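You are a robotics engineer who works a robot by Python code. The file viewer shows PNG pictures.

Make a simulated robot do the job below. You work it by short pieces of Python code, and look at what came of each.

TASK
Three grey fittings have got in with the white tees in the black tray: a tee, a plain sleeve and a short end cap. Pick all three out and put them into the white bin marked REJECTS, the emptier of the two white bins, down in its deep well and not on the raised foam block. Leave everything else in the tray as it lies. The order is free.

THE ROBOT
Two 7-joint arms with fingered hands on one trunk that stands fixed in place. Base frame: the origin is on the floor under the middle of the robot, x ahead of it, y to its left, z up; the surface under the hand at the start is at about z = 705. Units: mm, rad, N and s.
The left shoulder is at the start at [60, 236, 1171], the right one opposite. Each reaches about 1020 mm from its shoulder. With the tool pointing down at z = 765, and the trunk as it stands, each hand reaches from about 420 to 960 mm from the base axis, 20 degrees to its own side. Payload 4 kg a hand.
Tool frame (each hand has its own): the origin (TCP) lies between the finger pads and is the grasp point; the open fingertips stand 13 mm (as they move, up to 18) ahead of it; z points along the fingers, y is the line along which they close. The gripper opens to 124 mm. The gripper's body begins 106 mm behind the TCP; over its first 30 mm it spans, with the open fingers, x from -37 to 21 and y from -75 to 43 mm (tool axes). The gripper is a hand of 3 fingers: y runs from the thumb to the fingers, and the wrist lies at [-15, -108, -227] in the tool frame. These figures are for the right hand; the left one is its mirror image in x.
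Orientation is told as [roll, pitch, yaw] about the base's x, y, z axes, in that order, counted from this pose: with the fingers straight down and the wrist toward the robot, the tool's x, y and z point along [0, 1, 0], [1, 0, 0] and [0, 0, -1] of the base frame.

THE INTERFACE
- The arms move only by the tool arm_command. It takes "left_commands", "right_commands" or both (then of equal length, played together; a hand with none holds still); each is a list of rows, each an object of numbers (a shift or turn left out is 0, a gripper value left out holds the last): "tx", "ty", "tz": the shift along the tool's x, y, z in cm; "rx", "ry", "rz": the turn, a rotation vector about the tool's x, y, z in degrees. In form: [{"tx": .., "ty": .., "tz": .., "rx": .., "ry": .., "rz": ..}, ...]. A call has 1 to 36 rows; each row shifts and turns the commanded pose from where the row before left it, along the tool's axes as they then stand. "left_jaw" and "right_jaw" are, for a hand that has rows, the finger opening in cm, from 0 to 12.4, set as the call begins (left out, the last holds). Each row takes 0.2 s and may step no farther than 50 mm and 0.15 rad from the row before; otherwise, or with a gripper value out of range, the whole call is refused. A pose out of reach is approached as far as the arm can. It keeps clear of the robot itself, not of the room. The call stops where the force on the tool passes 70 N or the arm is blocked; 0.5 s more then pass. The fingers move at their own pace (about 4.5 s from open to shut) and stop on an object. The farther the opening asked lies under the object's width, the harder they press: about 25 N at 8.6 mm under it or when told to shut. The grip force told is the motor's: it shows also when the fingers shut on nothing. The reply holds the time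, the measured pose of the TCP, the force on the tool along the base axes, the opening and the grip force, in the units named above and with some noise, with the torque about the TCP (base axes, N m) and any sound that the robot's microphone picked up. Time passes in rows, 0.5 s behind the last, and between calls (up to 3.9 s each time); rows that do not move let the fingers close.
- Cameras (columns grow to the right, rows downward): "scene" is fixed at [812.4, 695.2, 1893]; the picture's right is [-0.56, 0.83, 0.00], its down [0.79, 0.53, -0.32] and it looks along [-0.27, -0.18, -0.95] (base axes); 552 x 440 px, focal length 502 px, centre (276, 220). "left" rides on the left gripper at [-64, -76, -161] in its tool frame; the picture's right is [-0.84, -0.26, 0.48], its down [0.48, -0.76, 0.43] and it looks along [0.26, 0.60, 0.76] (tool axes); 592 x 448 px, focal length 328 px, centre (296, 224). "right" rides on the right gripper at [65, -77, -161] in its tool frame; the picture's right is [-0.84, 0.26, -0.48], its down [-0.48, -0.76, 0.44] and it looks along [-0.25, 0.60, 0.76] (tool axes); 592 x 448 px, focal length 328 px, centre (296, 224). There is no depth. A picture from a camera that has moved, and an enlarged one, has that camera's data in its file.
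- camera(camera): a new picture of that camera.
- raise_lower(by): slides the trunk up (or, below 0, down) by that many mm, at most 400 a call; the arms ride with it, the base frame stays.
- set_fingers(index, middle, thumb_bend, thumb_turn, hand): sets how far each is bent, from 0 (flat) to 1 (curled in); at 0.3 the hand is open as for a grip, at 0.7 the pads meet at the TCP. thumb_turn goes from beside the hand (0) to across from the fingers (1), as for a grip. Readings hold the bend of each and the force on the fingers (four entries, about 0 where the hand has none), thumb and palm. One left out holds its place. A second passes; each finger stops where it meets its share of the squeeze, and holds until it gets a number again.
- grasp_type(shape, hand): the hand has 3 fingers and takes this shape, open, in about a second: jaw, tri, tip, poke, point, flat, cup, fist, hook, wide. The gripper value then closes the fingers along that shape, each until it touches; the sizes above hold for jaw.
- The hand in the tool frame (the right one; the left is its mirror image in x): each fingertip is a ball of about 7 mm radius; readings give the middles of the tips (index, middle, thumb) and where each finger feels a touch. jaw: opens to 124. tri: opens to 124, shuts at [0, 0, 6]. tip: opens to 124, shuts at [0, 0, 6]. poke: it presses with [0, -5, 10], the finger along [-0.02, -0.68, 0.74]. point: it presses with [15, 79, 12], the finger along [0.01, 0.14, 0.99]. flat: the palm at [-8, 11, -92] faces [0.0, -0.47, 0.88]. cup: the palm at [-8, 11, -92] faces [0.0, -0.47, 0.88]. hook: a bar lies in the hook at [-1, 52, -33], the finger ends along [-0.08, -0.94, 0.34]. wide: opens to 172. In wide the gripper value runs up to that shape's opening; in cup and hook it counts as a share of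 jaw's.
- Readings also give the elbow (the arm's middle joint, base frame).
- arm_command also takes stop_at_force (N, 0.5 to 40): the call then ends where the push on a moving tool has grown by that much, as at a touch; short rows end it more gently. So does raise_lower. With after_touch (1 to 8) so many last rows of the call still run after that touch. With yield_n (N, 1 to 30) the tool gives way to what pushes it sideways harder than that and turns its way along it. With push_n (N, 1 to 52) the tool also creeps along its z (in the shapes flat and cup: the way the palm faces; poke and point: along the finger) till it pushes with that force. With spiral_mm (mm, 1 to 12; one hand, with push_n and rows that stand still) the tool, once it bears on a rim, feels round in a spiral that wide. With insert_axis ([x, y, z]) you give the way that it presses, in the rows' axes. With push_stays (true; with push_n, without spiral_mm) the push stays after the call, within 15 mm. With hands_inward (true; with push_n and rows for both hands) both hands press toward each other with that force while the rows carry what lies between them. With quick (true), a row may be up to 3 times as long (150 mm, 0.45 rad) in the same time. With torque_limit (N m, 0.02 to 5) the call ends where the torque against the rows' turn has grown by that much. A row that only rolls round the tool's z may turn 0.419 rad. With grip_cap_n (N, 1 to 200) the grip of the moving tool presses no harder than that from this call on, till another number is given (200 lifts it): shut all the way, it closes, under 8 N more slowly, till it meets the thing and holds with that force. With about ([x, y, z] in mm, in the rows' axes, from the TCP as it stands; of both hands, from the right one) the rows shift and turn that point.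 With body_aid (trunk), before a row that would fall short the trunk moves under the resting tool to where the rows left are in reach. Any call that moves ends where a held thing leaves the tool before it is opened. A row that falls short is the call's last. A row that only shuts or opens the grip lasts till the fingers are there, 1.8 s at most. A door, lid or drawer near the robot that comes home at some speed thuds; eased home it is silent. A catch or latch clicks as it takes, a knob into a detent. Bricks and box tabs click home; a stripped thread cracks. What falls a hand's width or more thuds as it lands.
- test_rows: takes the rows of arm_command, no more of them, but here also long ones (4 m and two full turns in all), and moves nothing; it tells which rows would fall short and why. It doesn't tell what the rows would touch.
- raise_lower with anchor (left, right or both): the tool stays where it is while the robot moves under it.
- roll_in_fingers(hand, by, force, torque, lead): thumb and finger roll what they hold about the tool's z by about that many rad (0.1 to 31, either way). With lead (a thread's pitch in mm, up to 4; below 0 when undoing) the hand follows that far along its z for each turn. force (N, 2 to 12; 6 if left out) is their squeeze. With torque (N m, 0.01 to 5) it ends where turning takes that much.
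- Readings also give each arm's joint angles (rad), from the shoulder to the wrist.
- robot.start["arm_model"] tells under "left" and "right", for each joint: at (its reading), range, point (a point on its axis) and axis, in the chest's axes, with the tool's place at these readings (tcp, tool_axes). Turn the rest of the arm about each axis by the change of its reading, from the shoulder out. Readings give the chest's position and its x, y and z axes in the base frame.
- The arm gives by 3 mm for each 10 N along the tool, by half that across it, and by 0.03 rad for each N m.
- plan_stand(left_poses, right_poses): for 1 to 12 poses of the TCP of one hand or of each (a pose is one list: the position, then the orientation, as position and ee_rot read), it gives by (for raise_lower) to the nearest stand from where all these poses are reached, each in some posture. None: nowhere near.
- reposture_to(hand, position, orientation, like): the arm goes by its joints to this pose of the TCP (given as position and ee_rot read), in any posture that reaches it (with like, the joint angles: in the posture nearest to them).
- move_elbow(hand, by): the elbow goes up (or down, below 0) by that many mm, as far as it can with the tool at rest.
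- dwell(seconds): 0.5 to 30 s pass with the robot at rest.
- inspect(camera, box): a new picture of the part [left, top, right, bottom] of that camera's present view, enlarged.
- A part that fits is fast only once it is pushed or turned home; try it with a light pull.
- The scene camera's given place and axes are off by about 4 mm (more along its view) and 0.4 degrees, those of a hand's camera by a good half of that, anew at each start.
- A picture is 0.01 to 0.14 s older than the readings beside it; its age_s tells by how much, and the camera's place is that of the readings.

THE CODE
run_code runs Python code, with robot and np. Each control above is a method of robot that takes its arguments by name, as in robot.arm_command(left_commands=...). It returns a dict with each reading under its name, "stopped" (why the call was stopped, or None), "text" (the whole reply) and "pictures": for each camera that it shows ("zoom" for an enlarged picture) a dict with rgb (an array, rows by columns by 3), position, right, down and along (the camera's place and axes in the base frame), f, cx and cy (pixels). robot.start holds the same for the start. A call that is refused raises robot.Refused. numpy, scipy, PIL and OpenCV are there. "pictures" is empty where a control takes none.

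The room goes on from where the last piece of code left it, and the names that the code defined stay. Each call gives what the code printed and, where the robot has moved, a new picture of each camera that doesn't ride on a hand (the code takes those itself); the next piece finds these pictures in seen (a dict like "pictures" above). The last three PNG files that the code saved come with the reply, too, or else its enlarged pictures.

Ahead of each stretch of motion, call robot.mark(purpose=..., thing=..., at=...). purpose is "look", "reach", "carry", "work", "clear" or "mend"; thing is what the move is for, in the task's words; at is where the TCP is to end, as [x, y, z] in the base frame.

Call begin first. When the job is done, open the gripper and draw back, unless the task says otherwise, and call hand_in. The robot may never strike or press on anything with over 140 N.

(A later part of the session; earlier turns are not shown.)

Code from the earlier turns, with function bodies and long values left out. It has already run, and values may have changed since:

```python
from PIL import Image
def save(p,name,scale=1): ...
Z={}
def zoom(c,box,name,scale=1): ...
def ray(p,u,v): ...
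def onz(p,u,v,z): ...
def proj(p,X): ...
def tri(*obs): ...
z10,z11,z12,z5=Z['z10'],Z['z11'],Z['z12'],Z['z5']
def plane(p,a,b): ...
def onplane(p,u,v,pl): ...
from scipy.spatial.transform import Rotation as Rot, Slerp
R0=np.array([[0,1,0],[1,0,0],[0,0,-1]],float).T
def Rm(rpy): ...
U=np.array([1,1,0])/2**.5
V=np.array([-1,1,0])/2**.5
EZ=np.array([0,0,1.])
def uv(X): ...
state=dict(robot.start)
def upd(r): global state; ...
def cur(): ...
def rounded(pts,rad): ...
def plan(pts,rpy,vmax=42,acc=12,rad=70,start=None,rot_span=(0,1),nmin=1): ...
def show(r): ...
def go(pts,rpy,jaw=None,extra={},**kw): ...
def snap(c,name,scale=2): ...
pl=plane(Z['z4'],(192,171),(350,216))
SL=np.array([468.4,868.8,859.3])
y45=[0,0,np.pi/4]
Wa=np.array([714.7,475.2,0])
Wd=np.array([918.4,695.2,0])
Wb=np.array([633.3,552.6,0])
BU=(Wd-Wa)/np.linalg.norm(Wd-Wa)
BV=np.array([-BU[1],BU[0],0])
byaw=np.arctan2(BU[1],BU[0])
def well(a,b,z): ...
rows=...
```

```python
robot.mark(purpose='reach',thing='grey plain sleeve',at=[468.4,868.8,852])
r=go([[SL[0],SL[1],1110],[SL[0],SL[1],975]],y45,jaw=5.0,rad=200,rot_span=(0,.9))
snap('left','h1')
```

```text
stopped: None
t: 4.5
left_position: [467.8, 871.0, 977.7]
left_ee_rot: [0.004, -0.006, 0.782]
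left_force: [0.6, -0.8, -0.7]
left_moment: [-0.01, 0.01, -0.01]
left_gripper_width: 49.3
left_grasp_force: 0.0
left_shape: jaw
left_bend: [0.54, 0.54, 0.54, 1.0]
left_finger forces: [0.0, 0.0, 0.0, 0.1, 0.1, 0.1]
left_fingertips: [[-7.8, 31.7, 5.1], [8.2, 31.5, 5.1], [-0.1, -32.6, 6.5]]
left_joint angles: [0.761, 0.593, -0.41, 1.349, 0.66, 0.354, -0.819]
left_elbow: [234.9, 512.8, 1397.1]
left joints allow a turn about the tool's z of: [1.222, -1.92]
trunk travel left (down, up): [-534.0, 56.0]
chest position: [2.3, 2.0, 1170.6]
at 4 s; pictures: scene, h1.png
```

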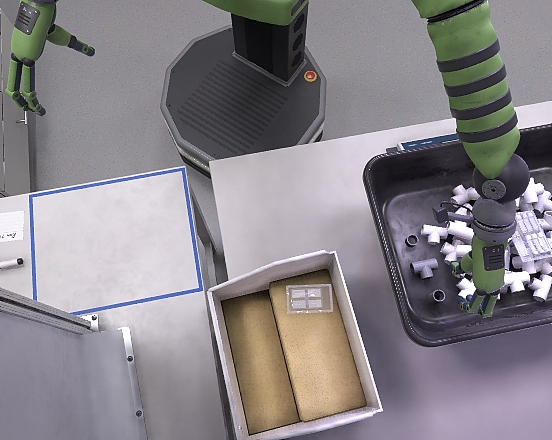

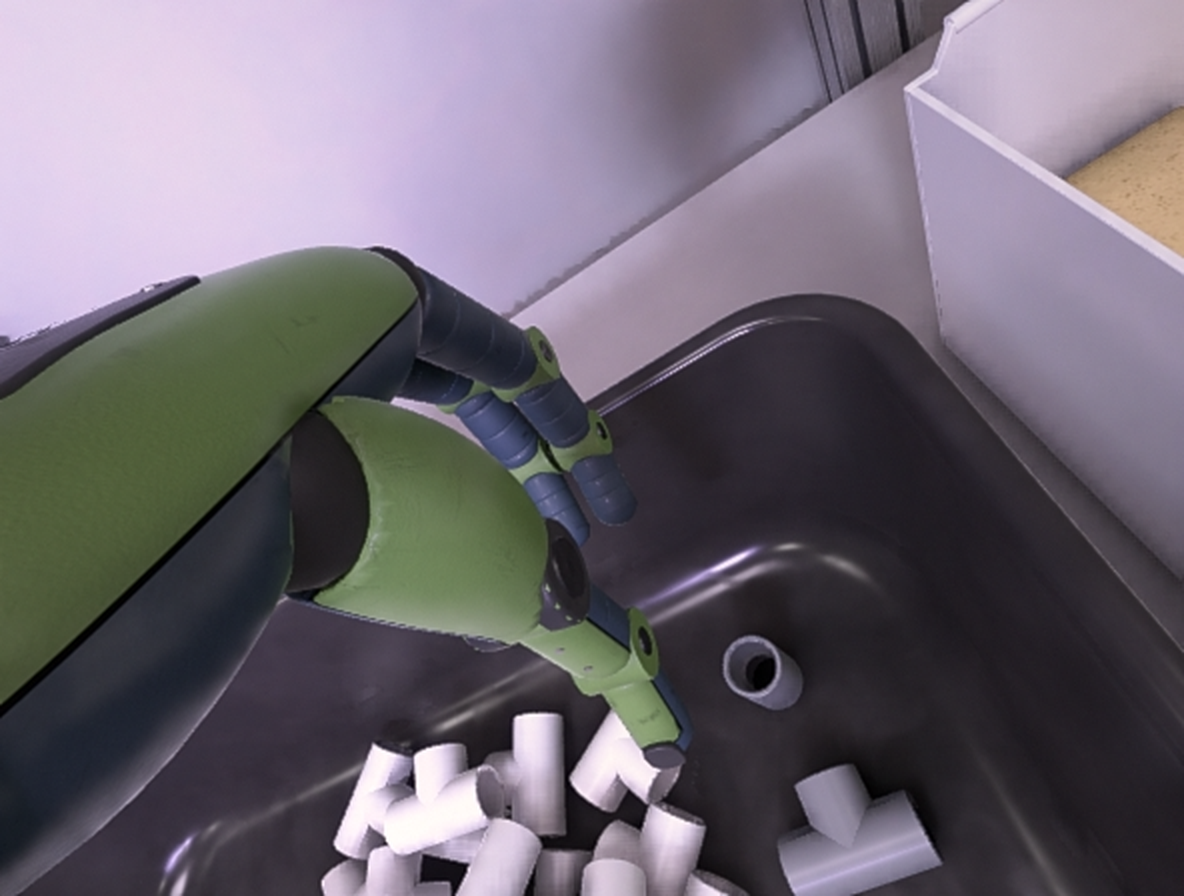

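```python
p=zoom('left',[340,300,480,448],'h1z',2)
zoom('scene',[400,140,552,340],'s1z',2)
print(proj(p,SL)*2, proj(p,[420.4,817.4,846])*2)
pp,RR=cur()
for t in state['left_fingertips']: print(proj(Z['h1'],pp+RR@np.array(t))*2, proj(Z['s1z'],pp+RR@np.array(t))*2)
```

```text
h1z (448, 592, 3) {'position': array([ 458.3,  769.7, 1138.5]), 'right': array([ 0.4, -0.8, -0.5]), 'down': array([-0.9, -0.2, -0.4]), 'along': array([ 0.2,  0.6, -0.8]), 'f': 994.0, 'cx': -49.1, 'cy': -230.1, 'age_s': 0.098}
s1z (440, 552, 3) {'position': array([ 812.4,  695.2, 1893. ]), 'right': array([-0.6,  0.8,  0. ]), 'down': array([ 0.8,  0.5, -0.3]), 'along': array([-0.3, -0.2, -0.9]), 'f': 1105.1, 'cx': -55.2, 'cy': 176.0, 'age_s': 0.101}
[361.  227.9] [642.2 799.2]
[606.8 503. ] [697.3 716.4]
[564.8 526.5] [734.  708.7]
[651.  718.9] [667.2 565.9]
at 4 s; pictures: h1z.png, s1z.png
```

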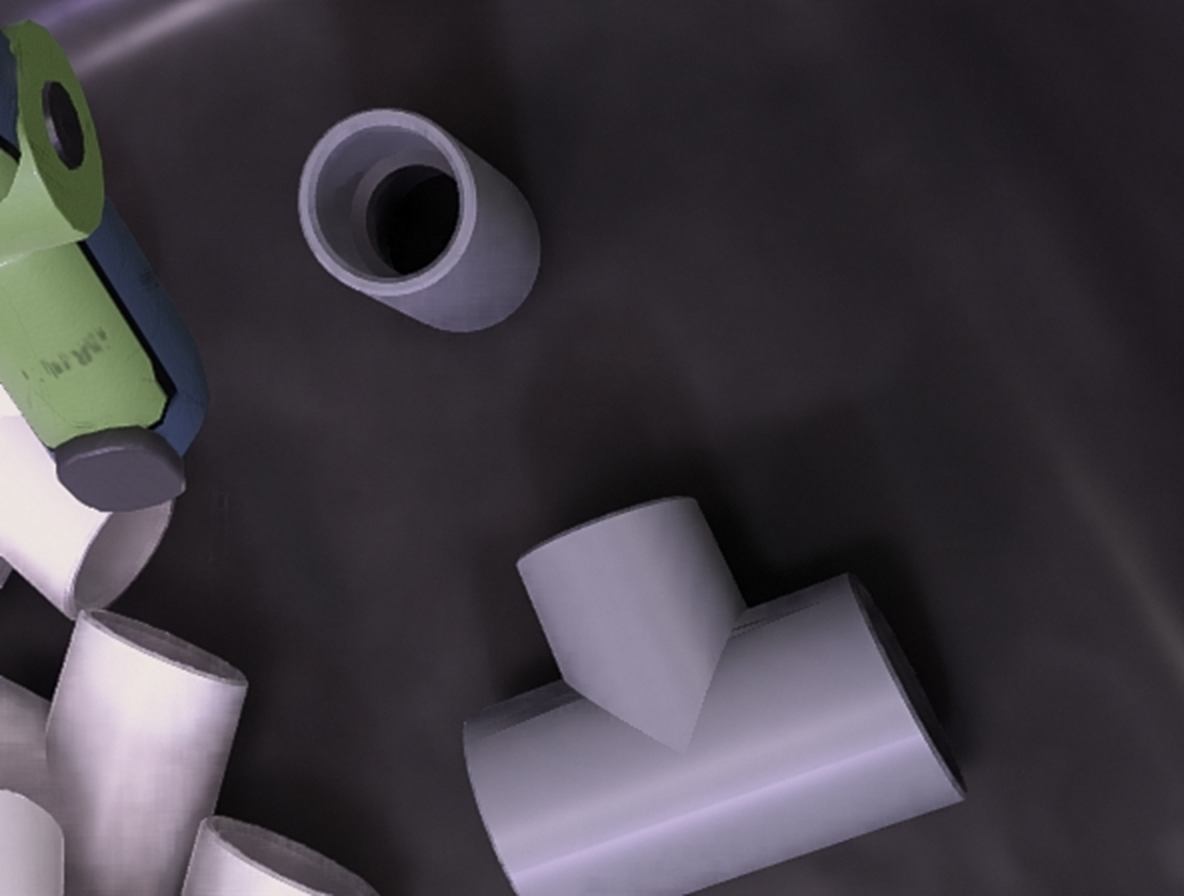

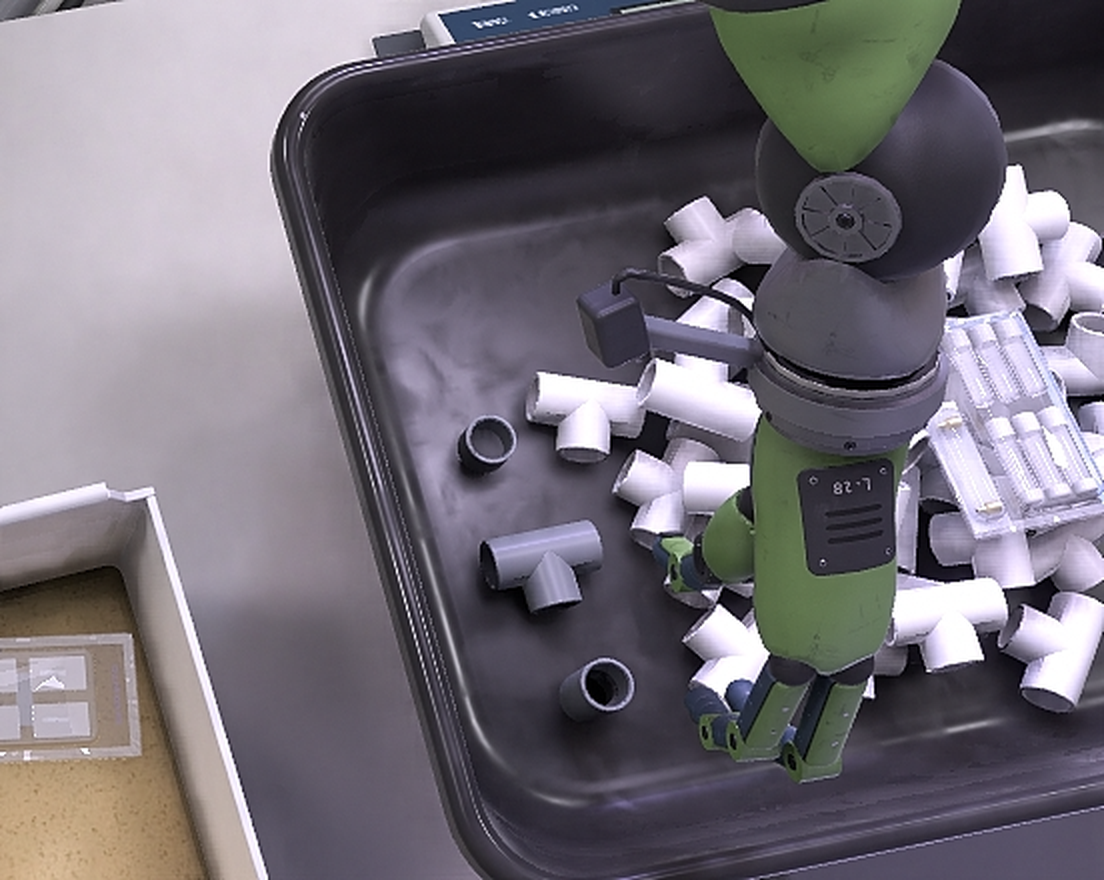

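```python
from PIL import ImageDraw
def overlay(p,name,balls=(),pts=(),scale=2):
    im=Image.fromarray(p['rgb'].astype('uint8')).resize((p['rgb'].shape[1]*scale,p['rgb'].shape[0]*scale),Image.LANCZOS);d=ImageDraw.Draw(im)
    for X,rad in balls:
        w=X-p['position'];w/=np.linalg.norm(w);a=np.cross(w,[1,0,0]);a/=np.linalg.norm(a);b=np.cross(w,a)
        for t in np.linspace(0,6.283,40):
            q=proj(p,X+rad*(a*np.cos(t)+b*np.sin(t)))*scale;d.ellipse([q[0]-1,q[1]-1,q[0]+1,q[1]+1],fill='red')
    for X in pts:
        q=proj(p,X)*scale;d.ellipse([q[0]-1,q[1]-1,q[0]+1,q[1]+1],fill='yellow')
    im.save(name+'.png')
def tips():
    pp,RR=cur();return [pp+RR@np.array(t) for t in state['left_fingertips']]
a=zoom('left',[260,220,340,290],'h1t');overlay(a,'h1t',[(t,7) for t in tips()])
print([proj(a,t)*2 for t in tips()])
a=zoom('scene',[435,250,515,325],'s1t');overlay(a,'s1t',[(t,7) for t in tips()])
print([proj(a,t)*2 for t in tips()])
print(tri((z11,646.5/2,732/2),(Z['h1z'],388/2,202/2)),tri((z10,349/2,822/2),(Z['h1z'],388/2,202/2)))
print(tri((z11,254,208),(Z['h1z'],684/2,752/2)))
for k in ('h1','h1z','h1t'): print(Z[k]['position'].tolist(),Z[k]['along'].tolist())
print(robot.camera(camera='left').keys())
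```

```text
h1t (448, 592, 3) {'position': array([ 458.3,  769.7, 1138.5]), 'right': array([ 0.4, -0.8, -0.5]), 'down': array([-0.9, -0.2, -0.4]), 'along': array([ 0.2,  0.6, -0.8]), 'f': 2101.6, 'cx': 270.4, 'cy': 25.6, 'age_s': 0.098}
[array([635.7, 403.1]), array([366.5, 553.8]), array([ 918.1, 1785.1])]
s1t (440, 552, 3) {'position': array([ 812.4,  695.2, 1893. ]), 'right': array([-0.6,  0.8,  0. ]), 'down': array([ 0.8,  0.5, -0.3]), 'along': array([-0.3, -0.2, -0.9]), 'f': 2947.0, 'cx': -891.5, 'cy': -176.0, 'age_s': 0.101}
[array([370.8, 619.8]), array([468.7, 599.2]), array([290.5, 218.4])]
(array([471.6, 865.8, 868.7]), [2.6, 2.6]) (array([471.2, 866.8, 859.7]), [1.9, 1.9])
(array([429.8, 812.7, 870.1]), [1.8, 1.8])
[458.3, 769.7, 1138.5] [0.2462, 0.6064, -0.7561]
[458.3, 769.7, 1138.5] [0.2462, 0.6064, -0.7561]
[458.3, 769.7, 1138.5] [0.2462, 0.6064, -0.7561]
dict_keys(['stopped', 'text', 'taken', 'pictures'])
at 4 s; pictures: h1t.png, s1t.png
```

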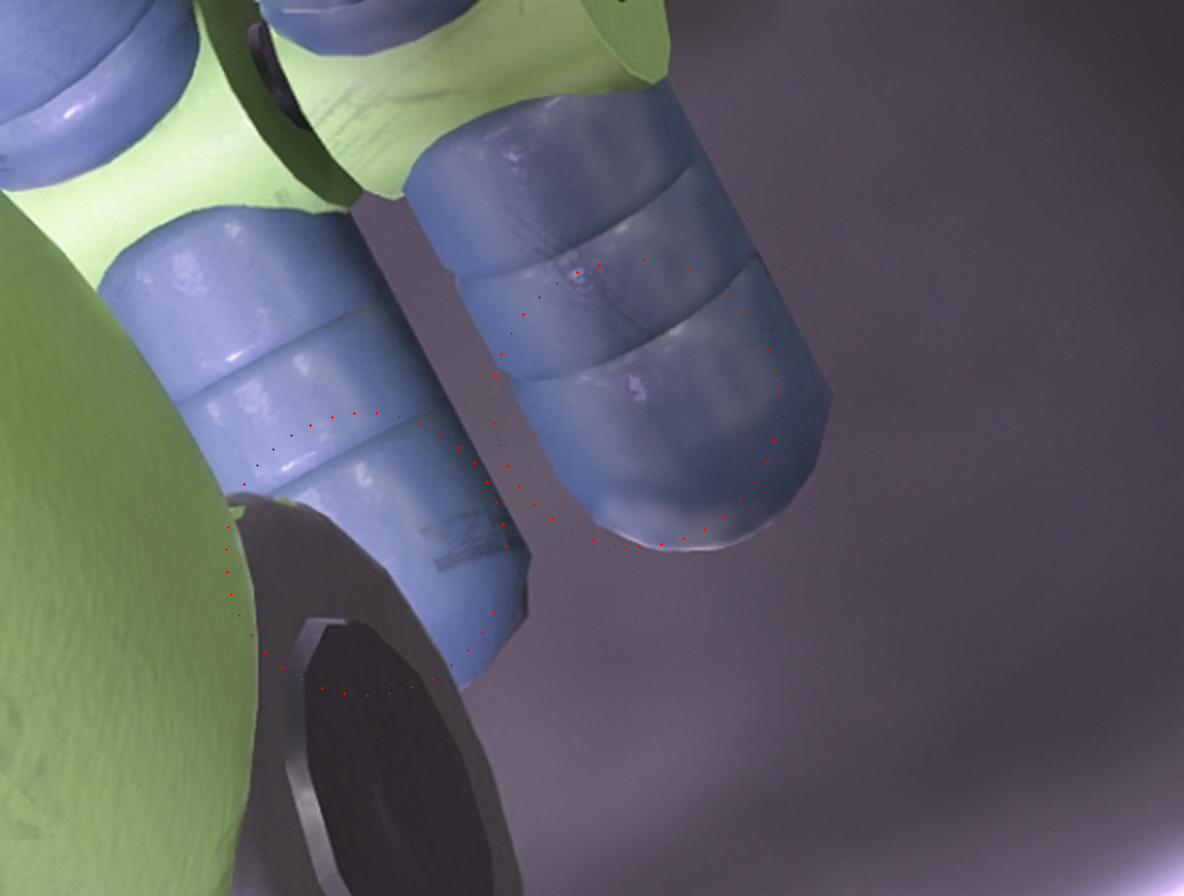

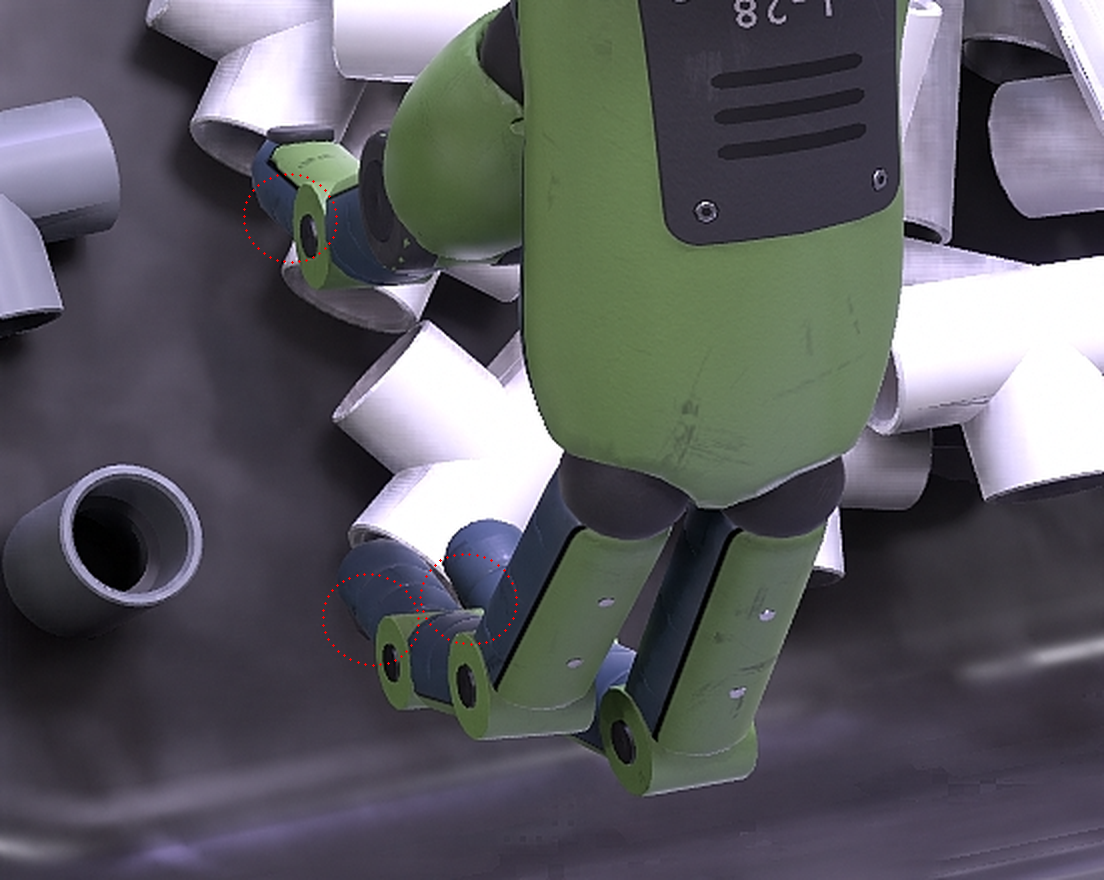

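```python
from scipy.optimize import least_squares
def corr(p,c):
    q=dict(p);M=np.stack([p['right'],p['down'],p['along']],1)
    q['position']=p['position']+M@c[:3];M2=M@Rot.from_rotvec(c[3:6]).as_matrix()
    q['right'],q['down'],q['along']=M2.T;return q
T1=tips()
# (camera, view id, picture, u, v, point, sigma mm)
OBS=[('h',1,Z['h1t'],674/2,406/2,T1[0],.6),('h',1,Z['h1t'],392/2,560/2,T1[1],.9),
('s',0,Z['s1t'],385/2,586/2,T1[0],1),('s',0,Z['s1t'],489/2,564/2,T1[1],1),('s',0,Z['s1t'],298/2,180/2,T1[2],1.5),
('s',0,z11,646.5/2,732/2,'sl',.4),('h',0,z10,349/2,822/2,'sl',.6),('h',1,Z['h1z'],194,101,'sl',.3),
('s',0,z11,594/2,760/2,'slb',.8),('h',0,z10,525/2,803/2,'slb',1.2),('h',1,Z['h1z'],459/2,247/2,'slb',.6),
('s',0,z11,254,208,'tee',.5),('h',1,Z['h1z'],342,376,'tee',.4),
('s',0,Z['z7'],209,414,'wc',1),('h',0,Z['z8'],536,370,'wc',2),
('s',0,Z['z2'],468,375,'bc',1.5),('h',1,Z['h1'],905/2,90/2,'bc',1.5),
('s',0,Z['z9'],138,87,'A',1.5),('h',0,Z['z4'],455,96,'A',2)]
def bundle():
    names=sorted({o[5] for o in OBS if isinstance(o[5],str)});nv=max(o[1] for o in OBS)+1
    X0=[tri(*[(o[2],o[3],o[4]) for o in OBS if isinstance(o[5],str) and o[5]==n])[0] for n in names]
    def un(x): return x[:6],x[6:12],x[12:12+6*nv].reshape(nv,6),dict(zip(names,x[12+6*nv:].reshape(-1,3)))
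    def f(x):
        cs,ch,cv,X=un(x);r=[cs/[3,3,6,.005,.005,.005],ch/[1.8,1.8,3,.003,.003,.003],(cv/[.4,.4,.4,.0015,.0015,.0015]).ravel()]
        for c,i,p,u,v,n,s in OBS:
            q=corr(p,cs if c=='s' else (ch+cv[i] if isinstance(n,str) else ch));Y=X[n] if isinstance(n,str) else n
            r.append((proj(q,Y)-[u,v])*((Y-q['position'])@q['along'])/q['f']/s)
        r.append((X['sl']-X['slb'])[:2]/.3);r.append([(X['tee'][2]-X['slb'][2]-25)/.7])
        return np.concatenate(r)
    s=least_squares(f,np.r_[np.zeros(12+6*nv),np.ravel(X0)],x_scale='jac');sd=np.sqrt(np.diag(np.linalg.inv(s.jac.T@s.jac)))
    cs,ch,cv,X=un(s.x);print('cost',s.cost,cs[:3],np.degrees(cs[3:]),ch[:3],np.degrees(ch[3:]))
    for n in names: print(n,X[n],uv(X[n]),un(sd)[3][n])
    return cs,ch,cv,X
cs,ch,cv,X=bundle()
q=corr(Z['h1z'],ch+cv[1]);zz=X['sl'][2]
print('dia',np.linalg.norm(onz(q,299/2,202/2,zz)-onz(q,477/2,202/2,zz)))
zt=X['tee'][2]-12.5
for n,(u,v) in dict(br1=(517,564),br2=(695,499),m1=(464,724),m2=(851,573),m3=(965,797)).items(): print(n,uv(onz(q,u/2,v/2,zt)))
qs=corr(z11,cs)
print('cap bottom',onz(qs,352/2,177/2,X['slb'][2]),[onz(qs,373/2,153/2,X['slb'][2]+h) for h in (18,21,24)])
```

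```text
cost 3.5266990563517293 [-0.1  1.7 -0.1] [-0.2 -0.1 -0. ] [-1.6  0.4  2.9] [ 0.1 -0.   0.1]
A [727.7 461.6 832.9] [ 841.  -188.2  832.9] [2.4 2.1 5. ]
bc [735.7 875.3 911.5] [1139.2   98.7  911.5] [1.8 1.5 2.6]
sl [473.  870.5 856.7] [950.  281.  856.7] [0.6 0.8 2.2]
slb [473.  870.4 821.4] [949.9 281.  821.4] [0.7 0.9 2.7]
tee [427.6 817.9 846.4] [880.7 276.  846.4] [0.9 0.8 2.8]
wc [925.7 697.8 710.6] [1148.  -161.2  710.6] [2.7 2.1 5.7]
dia 25.00603869051792
br1 [906.8 288.8 833.9]
br2 [906.3 263.4 833.9]
m1 [891.9 303.6 833.9]
m2 [892.7 249.8 833.9]
m3 [868.  249.8 833.9]
cap bottom [390.7 767.9 821.4] [array([390.7, 767.8, 839.4]), array([391.9, 767.6, 842.4]), array([393.1, 767.4, 845.4])]
at 4 s; pictures: none, as the robot has not moved
```

```python
pp,RR=cur();qs=corr(Z['s1t'],cs);qh=corr(Z['h1'],ch)
for n,a,b in [('PIP',(467,685),(543,348)),('DIP',(391,660),(598,431)),('thIP',(309,235),(644,640))]:
    Y,e=tri((qs,a[0]/2,a[1]/2),(qh,b[0]/2,b[1]/2));print(n,RR.T@(Y-pp),e)
q12=corr(z12,cs)
pl=plane(qh,(590/2,402/2),(740/2,309/2))
print('far rim outer',uv(onplane(q12,320,421,pl)),uv(onplane(q12,552,375,pl)))
print('rim inner',uv(onz(qh,680/2,365/2,940)),'fillet',uv(onz(qh,690/2,590/2,825)),uv(onz(q12,400,352,825)))
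```

```text
PIP [-20.   53.2 -44.7] [0.1, 0.1]
DIP [-17.3  44.7 -13.1] [0.4, 0.4]
thIP [-12.  -20.6 -17.9] [0.0, 0.0]
far rim outer [1049.8  228.2  940.4] [1051.   445.3  935.8]
rim inner [1041.5  243.2  940. ] fillet [1006.4  301.8  825. ] [998.1 364.9 825. ]
at 4 s; pictures: none, as the robot has not moved
```

```python
G=np.array([473.4,870.9,854.])
robot.mark(purpose='reach',thing='grey plain sleeve',at=G.tolist())
r=go([[G[0],G[1],915],G],y45,vmax=30,acc=8,rad=40)
snap('left','h2')
a=zoom('left',[255,230,405,390],'h2z');overlay(corr(a,ch),'h2z',[(t,7) for t in tips()],[X['sl']+12.5*np.array([np.cos(t),np.sin(t),0]) for t in np.linspace(0,6.28,40)])
```

```text
stopped: None
t: 6.6
left_position: [473.6, 867.5, 854.0]
left_ee_rot: [-0.004, 0.006, 0.789]
left_force: [0.4, 0.0, 0.3]
left_moment: [0.0, -0.05, -0.01]
left_gripper_width: 49.3
left_grasp_force: 0.1
left_shape: jaw
left_bend: [0.54, 0.54, 0.54, 1.0]
left_finger forces: [0.0, 0.0, 0.1, 0.0, 0.0, 0.0]
left_fingertips: [[-7.8, 31.7, 5.1], [8.2, 31.5, 5.1], [-0.1, -32.6, 6.5]]
left_joint angles: [0.937, 0.777, -0.18, 1.307, 0.731, 0.185, -0.962]
left_elbow: [234.7, 558.8, 1328.3]
left joints allow a turn about the tool's z of: [1.222, -1.92]
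trunk travel left (down, up): [-534.0, 56.0]
chest position: [2.4, 2.2, 1170.6]
h2z (448, 592, 3) {'position': array([ 466.3,  768.1, 1015.5]), 'right': array([ 0.4, -0.8, -0.5]), 'down': array([-0.9, -0.2, -0.4]), 'along': array([ 0.2,  0.6, -0.8]), 'f': 919.4, 'cx': 200.8, 'cy': -16.8, 'age_s': 0.091}
at 7 s; pictures: scene, h2.png, h2z.png
```

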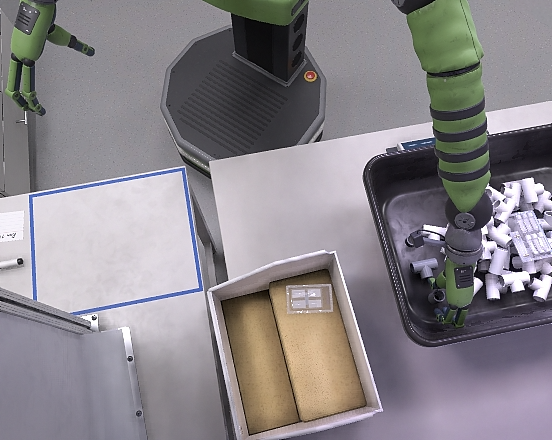

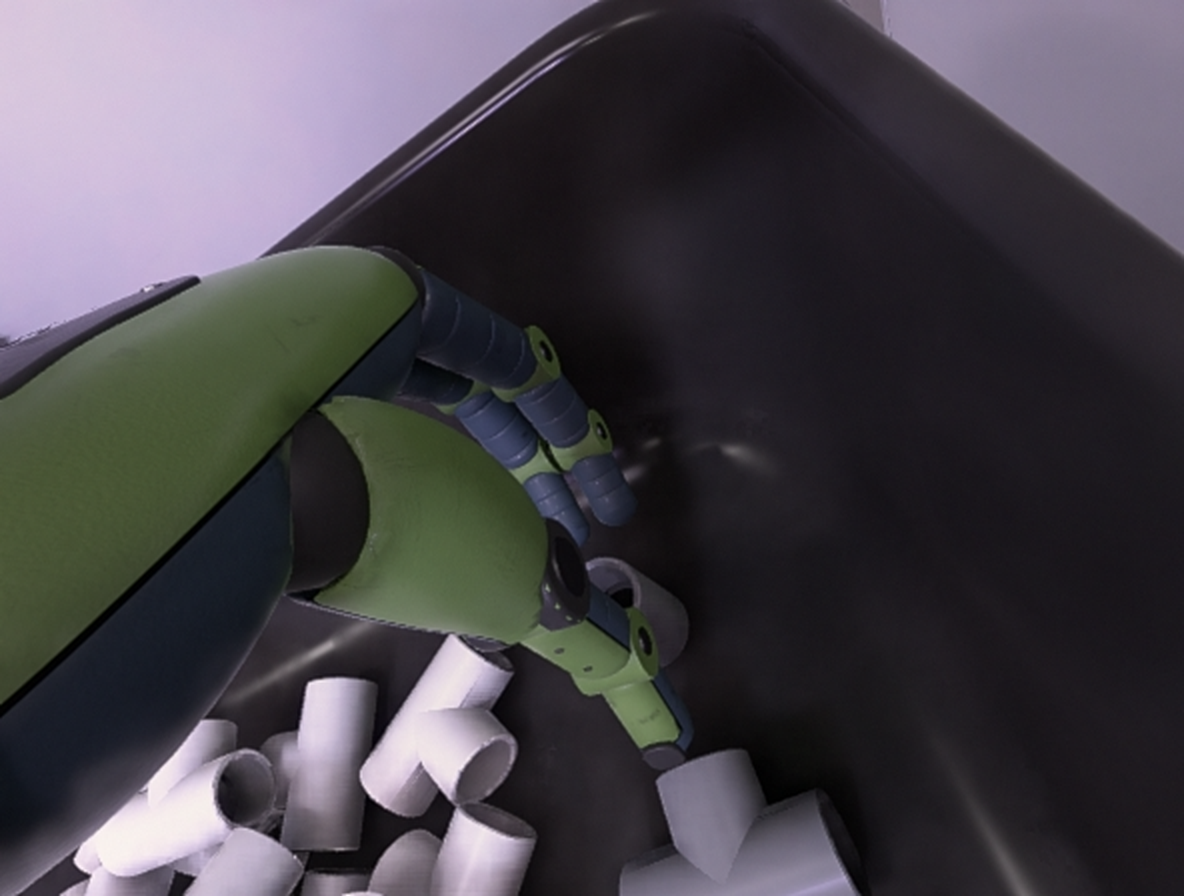

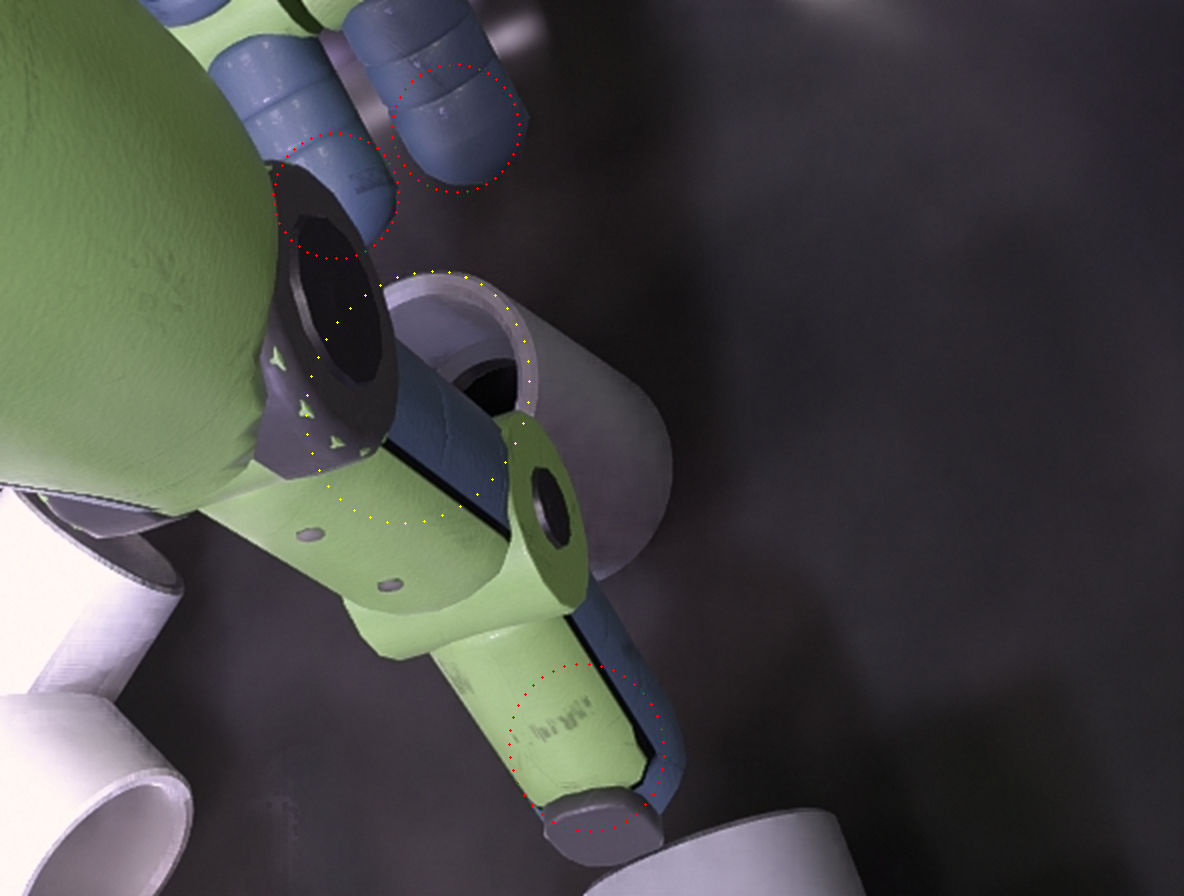

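```python
a=zoom('left',[300,360,440,448],'h2t',2)
print(proj(corr(a,ch),X['tee'])*2)
pp,RR=cur();print(RR.T@(X['sl']-pp))
```

```text
h2t (448, 592, 3) {'position': array([ 466.3,  768.1, 1015.5]), 'right': array([ 0.4, -0.8, -0.5]), 'down': array([-0.9, -0.2, -0.4]), 'along': array([ 0.2,  0.6, -0.8]), 'f': 1388.5, 'cx': -16.9, 'cy': -499.2, 'age_s': 0.091}
[504.  838.2]
[ 2.5  1.7 -2.8]
at 7 s; pictures: h2t.png
```

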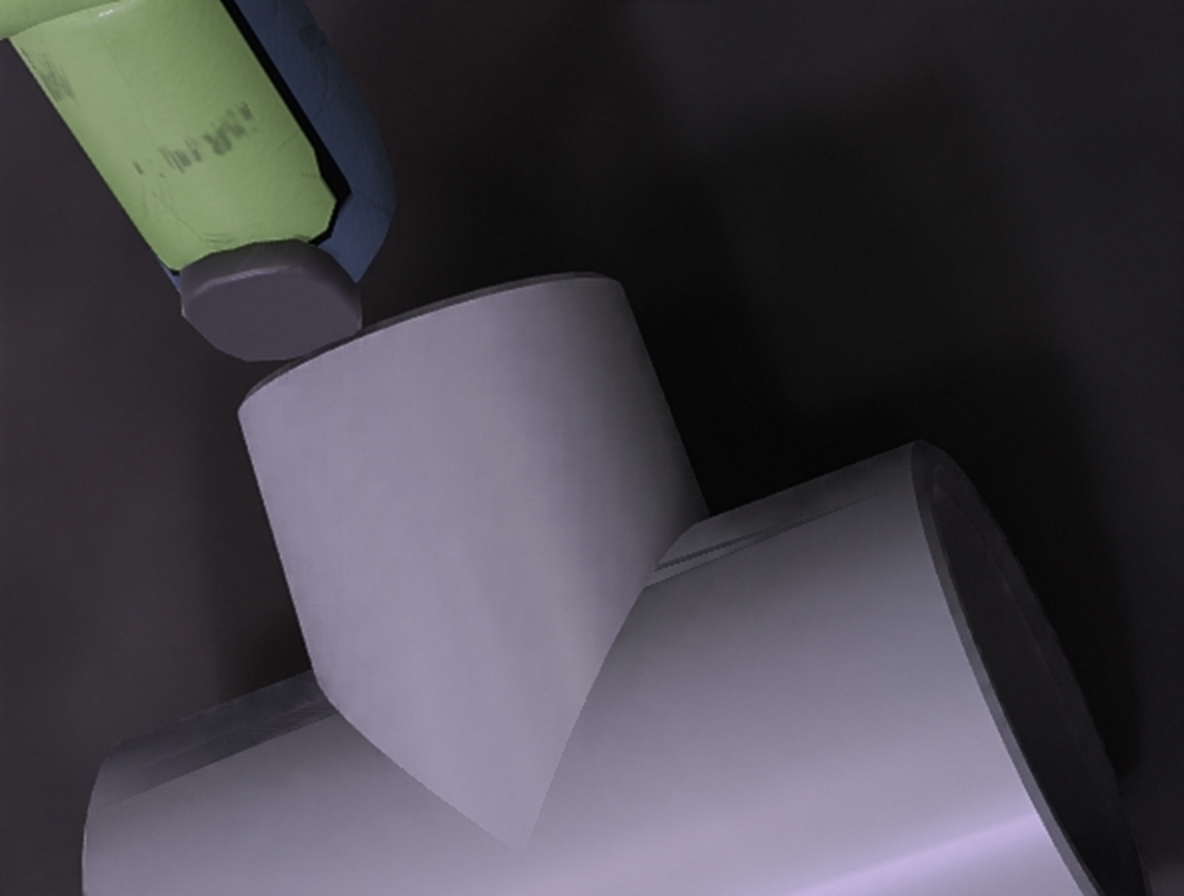

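```python
c0=proj(corr(Z['h2z'],ch),X['sl'])
OBS+=[('h',2,Z['h2t'],527/2,852/2,'tee',.3),('h',2,Z['h2z'],c0[0]+4,c0[1]+.3,'sl',.4)]
cs,ch,cv,X=bundle()
print(RR.T@(X['sl']-pp))
```

```text
cost 4.77764352879793 [ 0.1  1.6 -0.7] [-0.2 -0.2 -0. ] [-1.9  0.3  3.4] [0.1 0.1 0.1]
A [728.1 461.2 831.8] [ 841.  -188.7  831.8] [2.3 1.9 4.8]
bc [736.  875.3 910.9] [1139.3   98.5  910.9] [1.7 1.5 2.5]
sl [473.1 870.3 856.3] [950.  280.9 856.3] [0.5 0.8 1.7]
slb [473.1 870.3 820.5] [949.9 280.9 820.5] [0.6 0.9 2.2]
tee [427.5 817.6 845.5] [880.4 275.9 845.5] [0.8 0.8 2.2]
wc [926.4 697.7 708.8] [1148.5 -161.7  708.8] [2.5 2.1 5.2]
[ 2.3  1.7 -2.4]
at 7 s; pictures: none, as the robot has not moved
```

```python
robot.mark(purpose='reach',thing='grey plain sleeve',at=[473.1,870.3,853.5])
r=upd(robot.arm_command(left_commands=[dict(tx=.24,ty=.15,tz=.05)]+[dict(tx=0)]*6,left_jaw=1.0,grip_cap_n=10));show(r)
a=zoom('left',[255,230,405,390],'h3z',2)
a=zoom('scene',[410,265,490,340],'s3z',2)
```

```text
stopped: None
t: 8.0
left_position: [473.0, 869.5, 853.9]
left_ee_rot: [-0.004, 0.004, 0.789]
left_force: [0.2, -0.6, 0.0]
left_mean force: [-0.07, 0.35, 0.33]
left_moment: [0.02, -0.04, 0.01]
left_gripper_width: 24.9
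left_grasp_force: 10.3
left_shape: jaw
left_bend: [0.63, 0.62, 0.61, 1.0]
left_finger forces: [5.6, 4.6, 0.0, 0.1, 10.2, 0.0]
left_fingertips: [[-7.1, 18.7, 4.8], [9.4, 19.3, 5.3], [-0.1, -18.2, 8.4]]
left_touch: [[-6.0, 13.7, 5.1], [7.6, 13.7, 4.7], [-1.9, -9.8, -5.1]]
left_joint angles: [0.942, 0.778, -0.178, 1.3, 0.731, 0.188, -0.963]
left_elbow: [236.3, 558.2, 1326.0]
left joints allow a turn about the tool's z of: [1.222, -1.92]
trunk travel left (down, up): [-534.0, 56.0]
chest position: [2.3, 2.1, 1170.6]
h3z (448, 592, 3) {'position': array([ 464.4,  770.4, 1016.6]), 'right': array([ 0.4, -0.8, -0.5]), 'down': array([-0.9, -0.2, -0.4]), 'along': array([ 0.2,  0.6, -0.8]), 'f': 919.4, 'cx': 200.8, 'cy': -16.8, 'age_s': 0.077}
s3z (440, 552, 3) {'position': array([ 812.4,  695.2, 1893. ]), 'right': array([-0.6,  0.8,  0. ]), 'down': array([ 0.8,  0.5, -0.3]), 'along': array([-0.3, -0.2, -0.9]), 'f': 2947.0, 'cx': -744.8, 'cy': -264.0, 'age_s': 0.08}
at 8 s; pictures: scene, h3z.png, s3z.png
```

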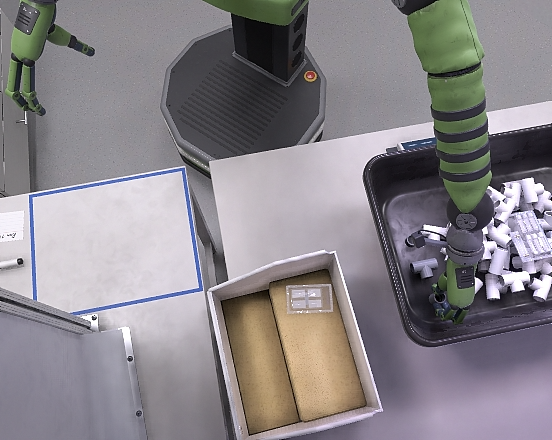

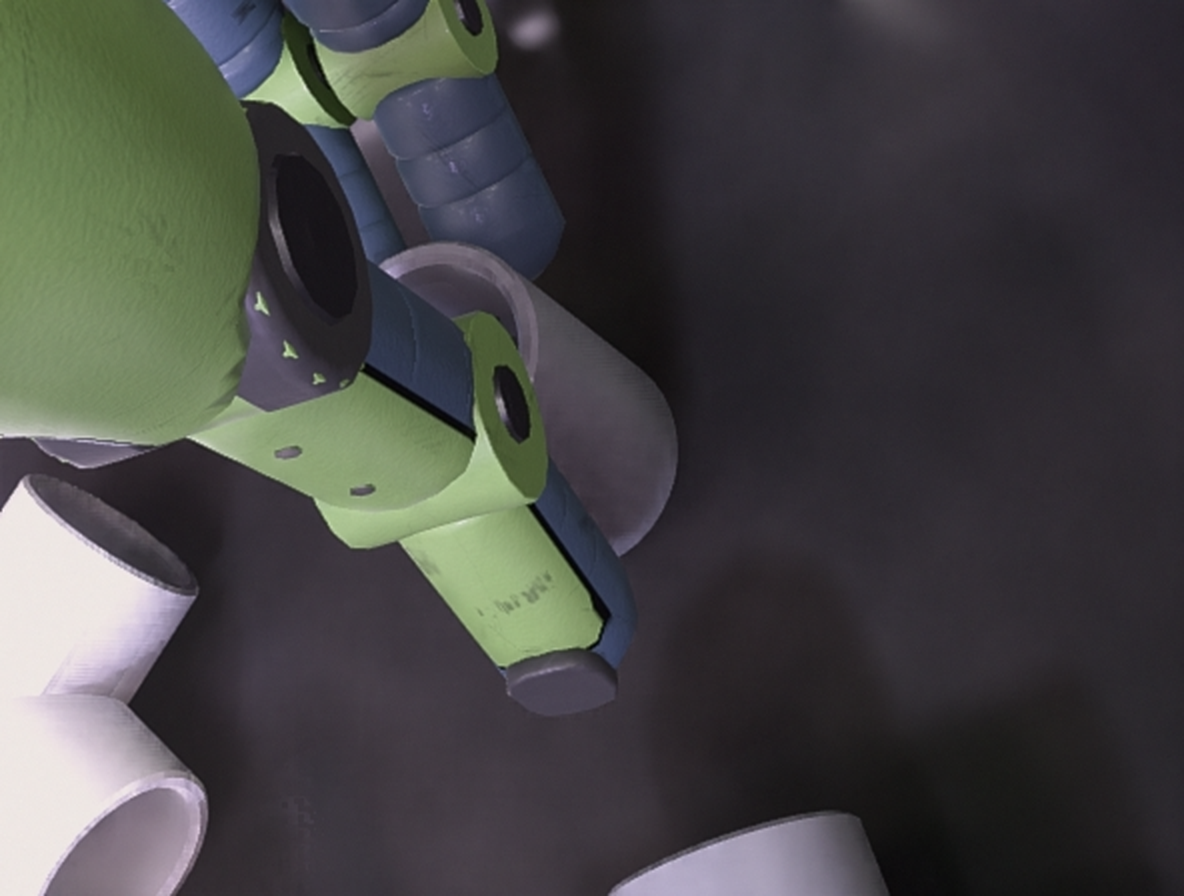

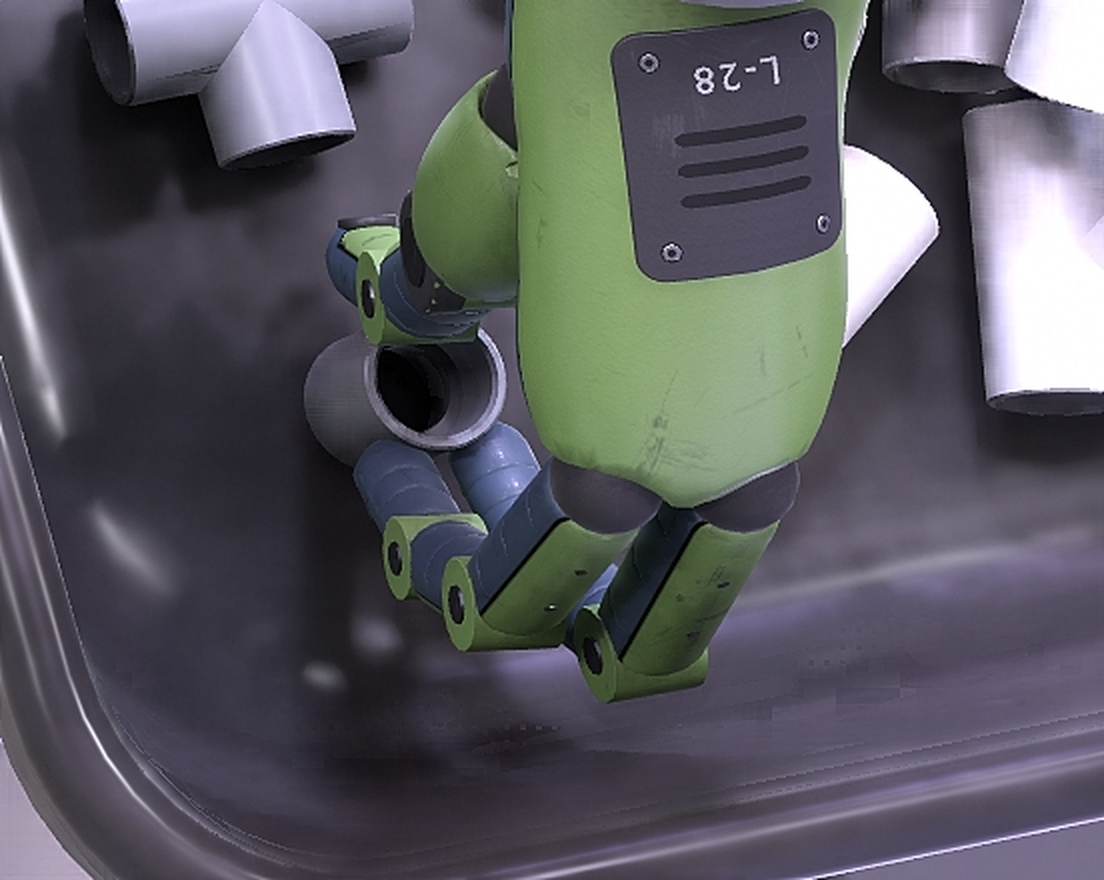

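```python
q2=corr(Z['z2'],cs)
Wa=onz(q2,114,133,712);Wd=onz(q2,174,430,712);Wb=onz(q2,217,110,714);Wa[2]=Wd[2]=0
BU=(Wd-Wa)/np.linalg.norm(Wd-Wa);BV=np.array([-BU[1],BU[0],0]);byaw=float(np.arctan2(BU[1],BU[0]))
def ab(Y): return np.array([(Y-Wa)@BU,(Y-Wa)@BV,Y[2]])
print(Wa,np.degrees(byaw),ab(Wd),ab(Wb),ab(X['A']),ab(X['bc']))
q4=corr(Z['z4'],ch+cv[0]);pl=plane(q4,(192,171),(350,216))
print('block edge',ab(onplane(q2,224,110,pl)),ab(onplane(q2,294,390,pl)))
print('kink',ab(tri((q2,230,50),(q4,357,208))[0]))
for a_,pt in [(185,-.1),(195,-.1),(200,-.15),(210,-.15)]:
    rows,P=plan([[473,869.5,1025],well(a_,55,1025),well(a_,55,750)],[0,pt,byaw],rad=70,rot_span=(.2,.7))
    print(a_,pt,len(rows),robot.test_rows(left_commands=rows)['text'])
```

```text
[722. 475.   0.] 47.307951575662 [301.2  -0.    0. ] [  1.6 112.8 714. ] [ -6.  -13.8 831.8] [303.7 261.2 910.9]
block edge [ 21.4 117.1 809.9] [287.1 120.6 811.5]
kink [ -7.  131.7 930.8]
185 -0.1 22 every row is in reach
left fingertips at the last pose, as now bent (base frame): [[826.0, 658.0, 747.0], [814.0, 670.0, 747.0], [795.0, 636.0, 740.0]]
195 -0.1 23 every row is in reach
left fingertips at the last pose, as now bent (base frame): [[833.0, 665.0, 746.0], [821.0, 677.0, 746.0], [802.0, 644.0, 740.0]]
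200 -0.15 23 every row is in reach
left fingertips at the last pose, as now bent (base frame): [[836.0, 669.0, 747.0], [824.0, 681.0, 747.0], [806.0, 648.0, 739.0]]
210 -0.15 23 every row is in reach
left fingertips at the last pose, as now bent (base frame): [[843.0, 676.0, 747.0], [831.0, 689.0, 747.0], [812.0, 655.0, 739.0]]
at 8 s; pictures: scene
```

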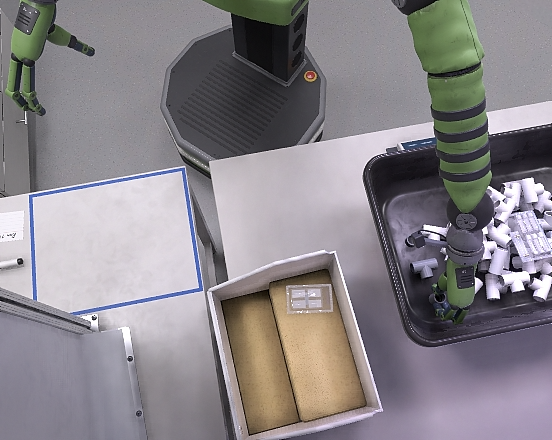

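```python
robot.mark(purpose='carry',thing='grey plain sleeve',at=well(195,56,752).tolist())
p0,_=cur()
r=go([[p0[0],p0[1],1030],well(195,56,1020),well(195,56,880)],[0,-.1,byaw],rad=80,vmax=38,acc=9,rot_span=(.2,.8))
snap('left','h4')
zoom('scene',[195,220,415,440],'s4z',2)
```

```text
stopped: None
t: 13.0
left_position: [813.1, 655.6, 878.4]
left_ee_rot: [-0.002, -0.104, 0.823]
left_force: [-0.1, -0.8, 0.2]
left_moment: [-0.03, 0.02, 0.0]
left_gripper_width: 25.1
left_grasp_force: 10.1
left_shape: jaw
left_bend: [0.63, 0.62, 0.61, 1.0]
left_finger forces: [5.7, 4.4, 0.0, 0.0, 10.1, 0.0]
left_fingertips: [[-7.1, 18.7, 4.8], [9.4, 19.3, 5.3], [-0.1, -18.2, 8.4]]
left_touch: [[-5.5, 13.8, 4.9], [7.8, 13.0, 5.2], [-1.5, -8.2, -5.0]]
left_joint angles: [0.148, 1.276, -0.983, 0.836, 0.548, 0.375, 0.188]
left_elbow: [441.0, 353.9, 1228.6]
left joints allow a turn about the tool's z of: [0.873, -0.524]
trunk travel left (down, up): [-534.0, 56.0]
chest position: [2.9, 1.4, 1170.7]
s4z (440, 552, 3) {'position': array([ 812.4,  695.2, 1893. ]), 'right': array([-0.6,  0.8,  0. ]), 'down': array([ 0.8,  0.5, -0.3]), 'along': array([-0.3, -0.2, -0.9]), 'f': 1004.7, 'cx': 218.0, 'cy': 0.0, 'age_s': 0.105}
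at 13 s; pictures: scene, h4.png, s4z.png
```

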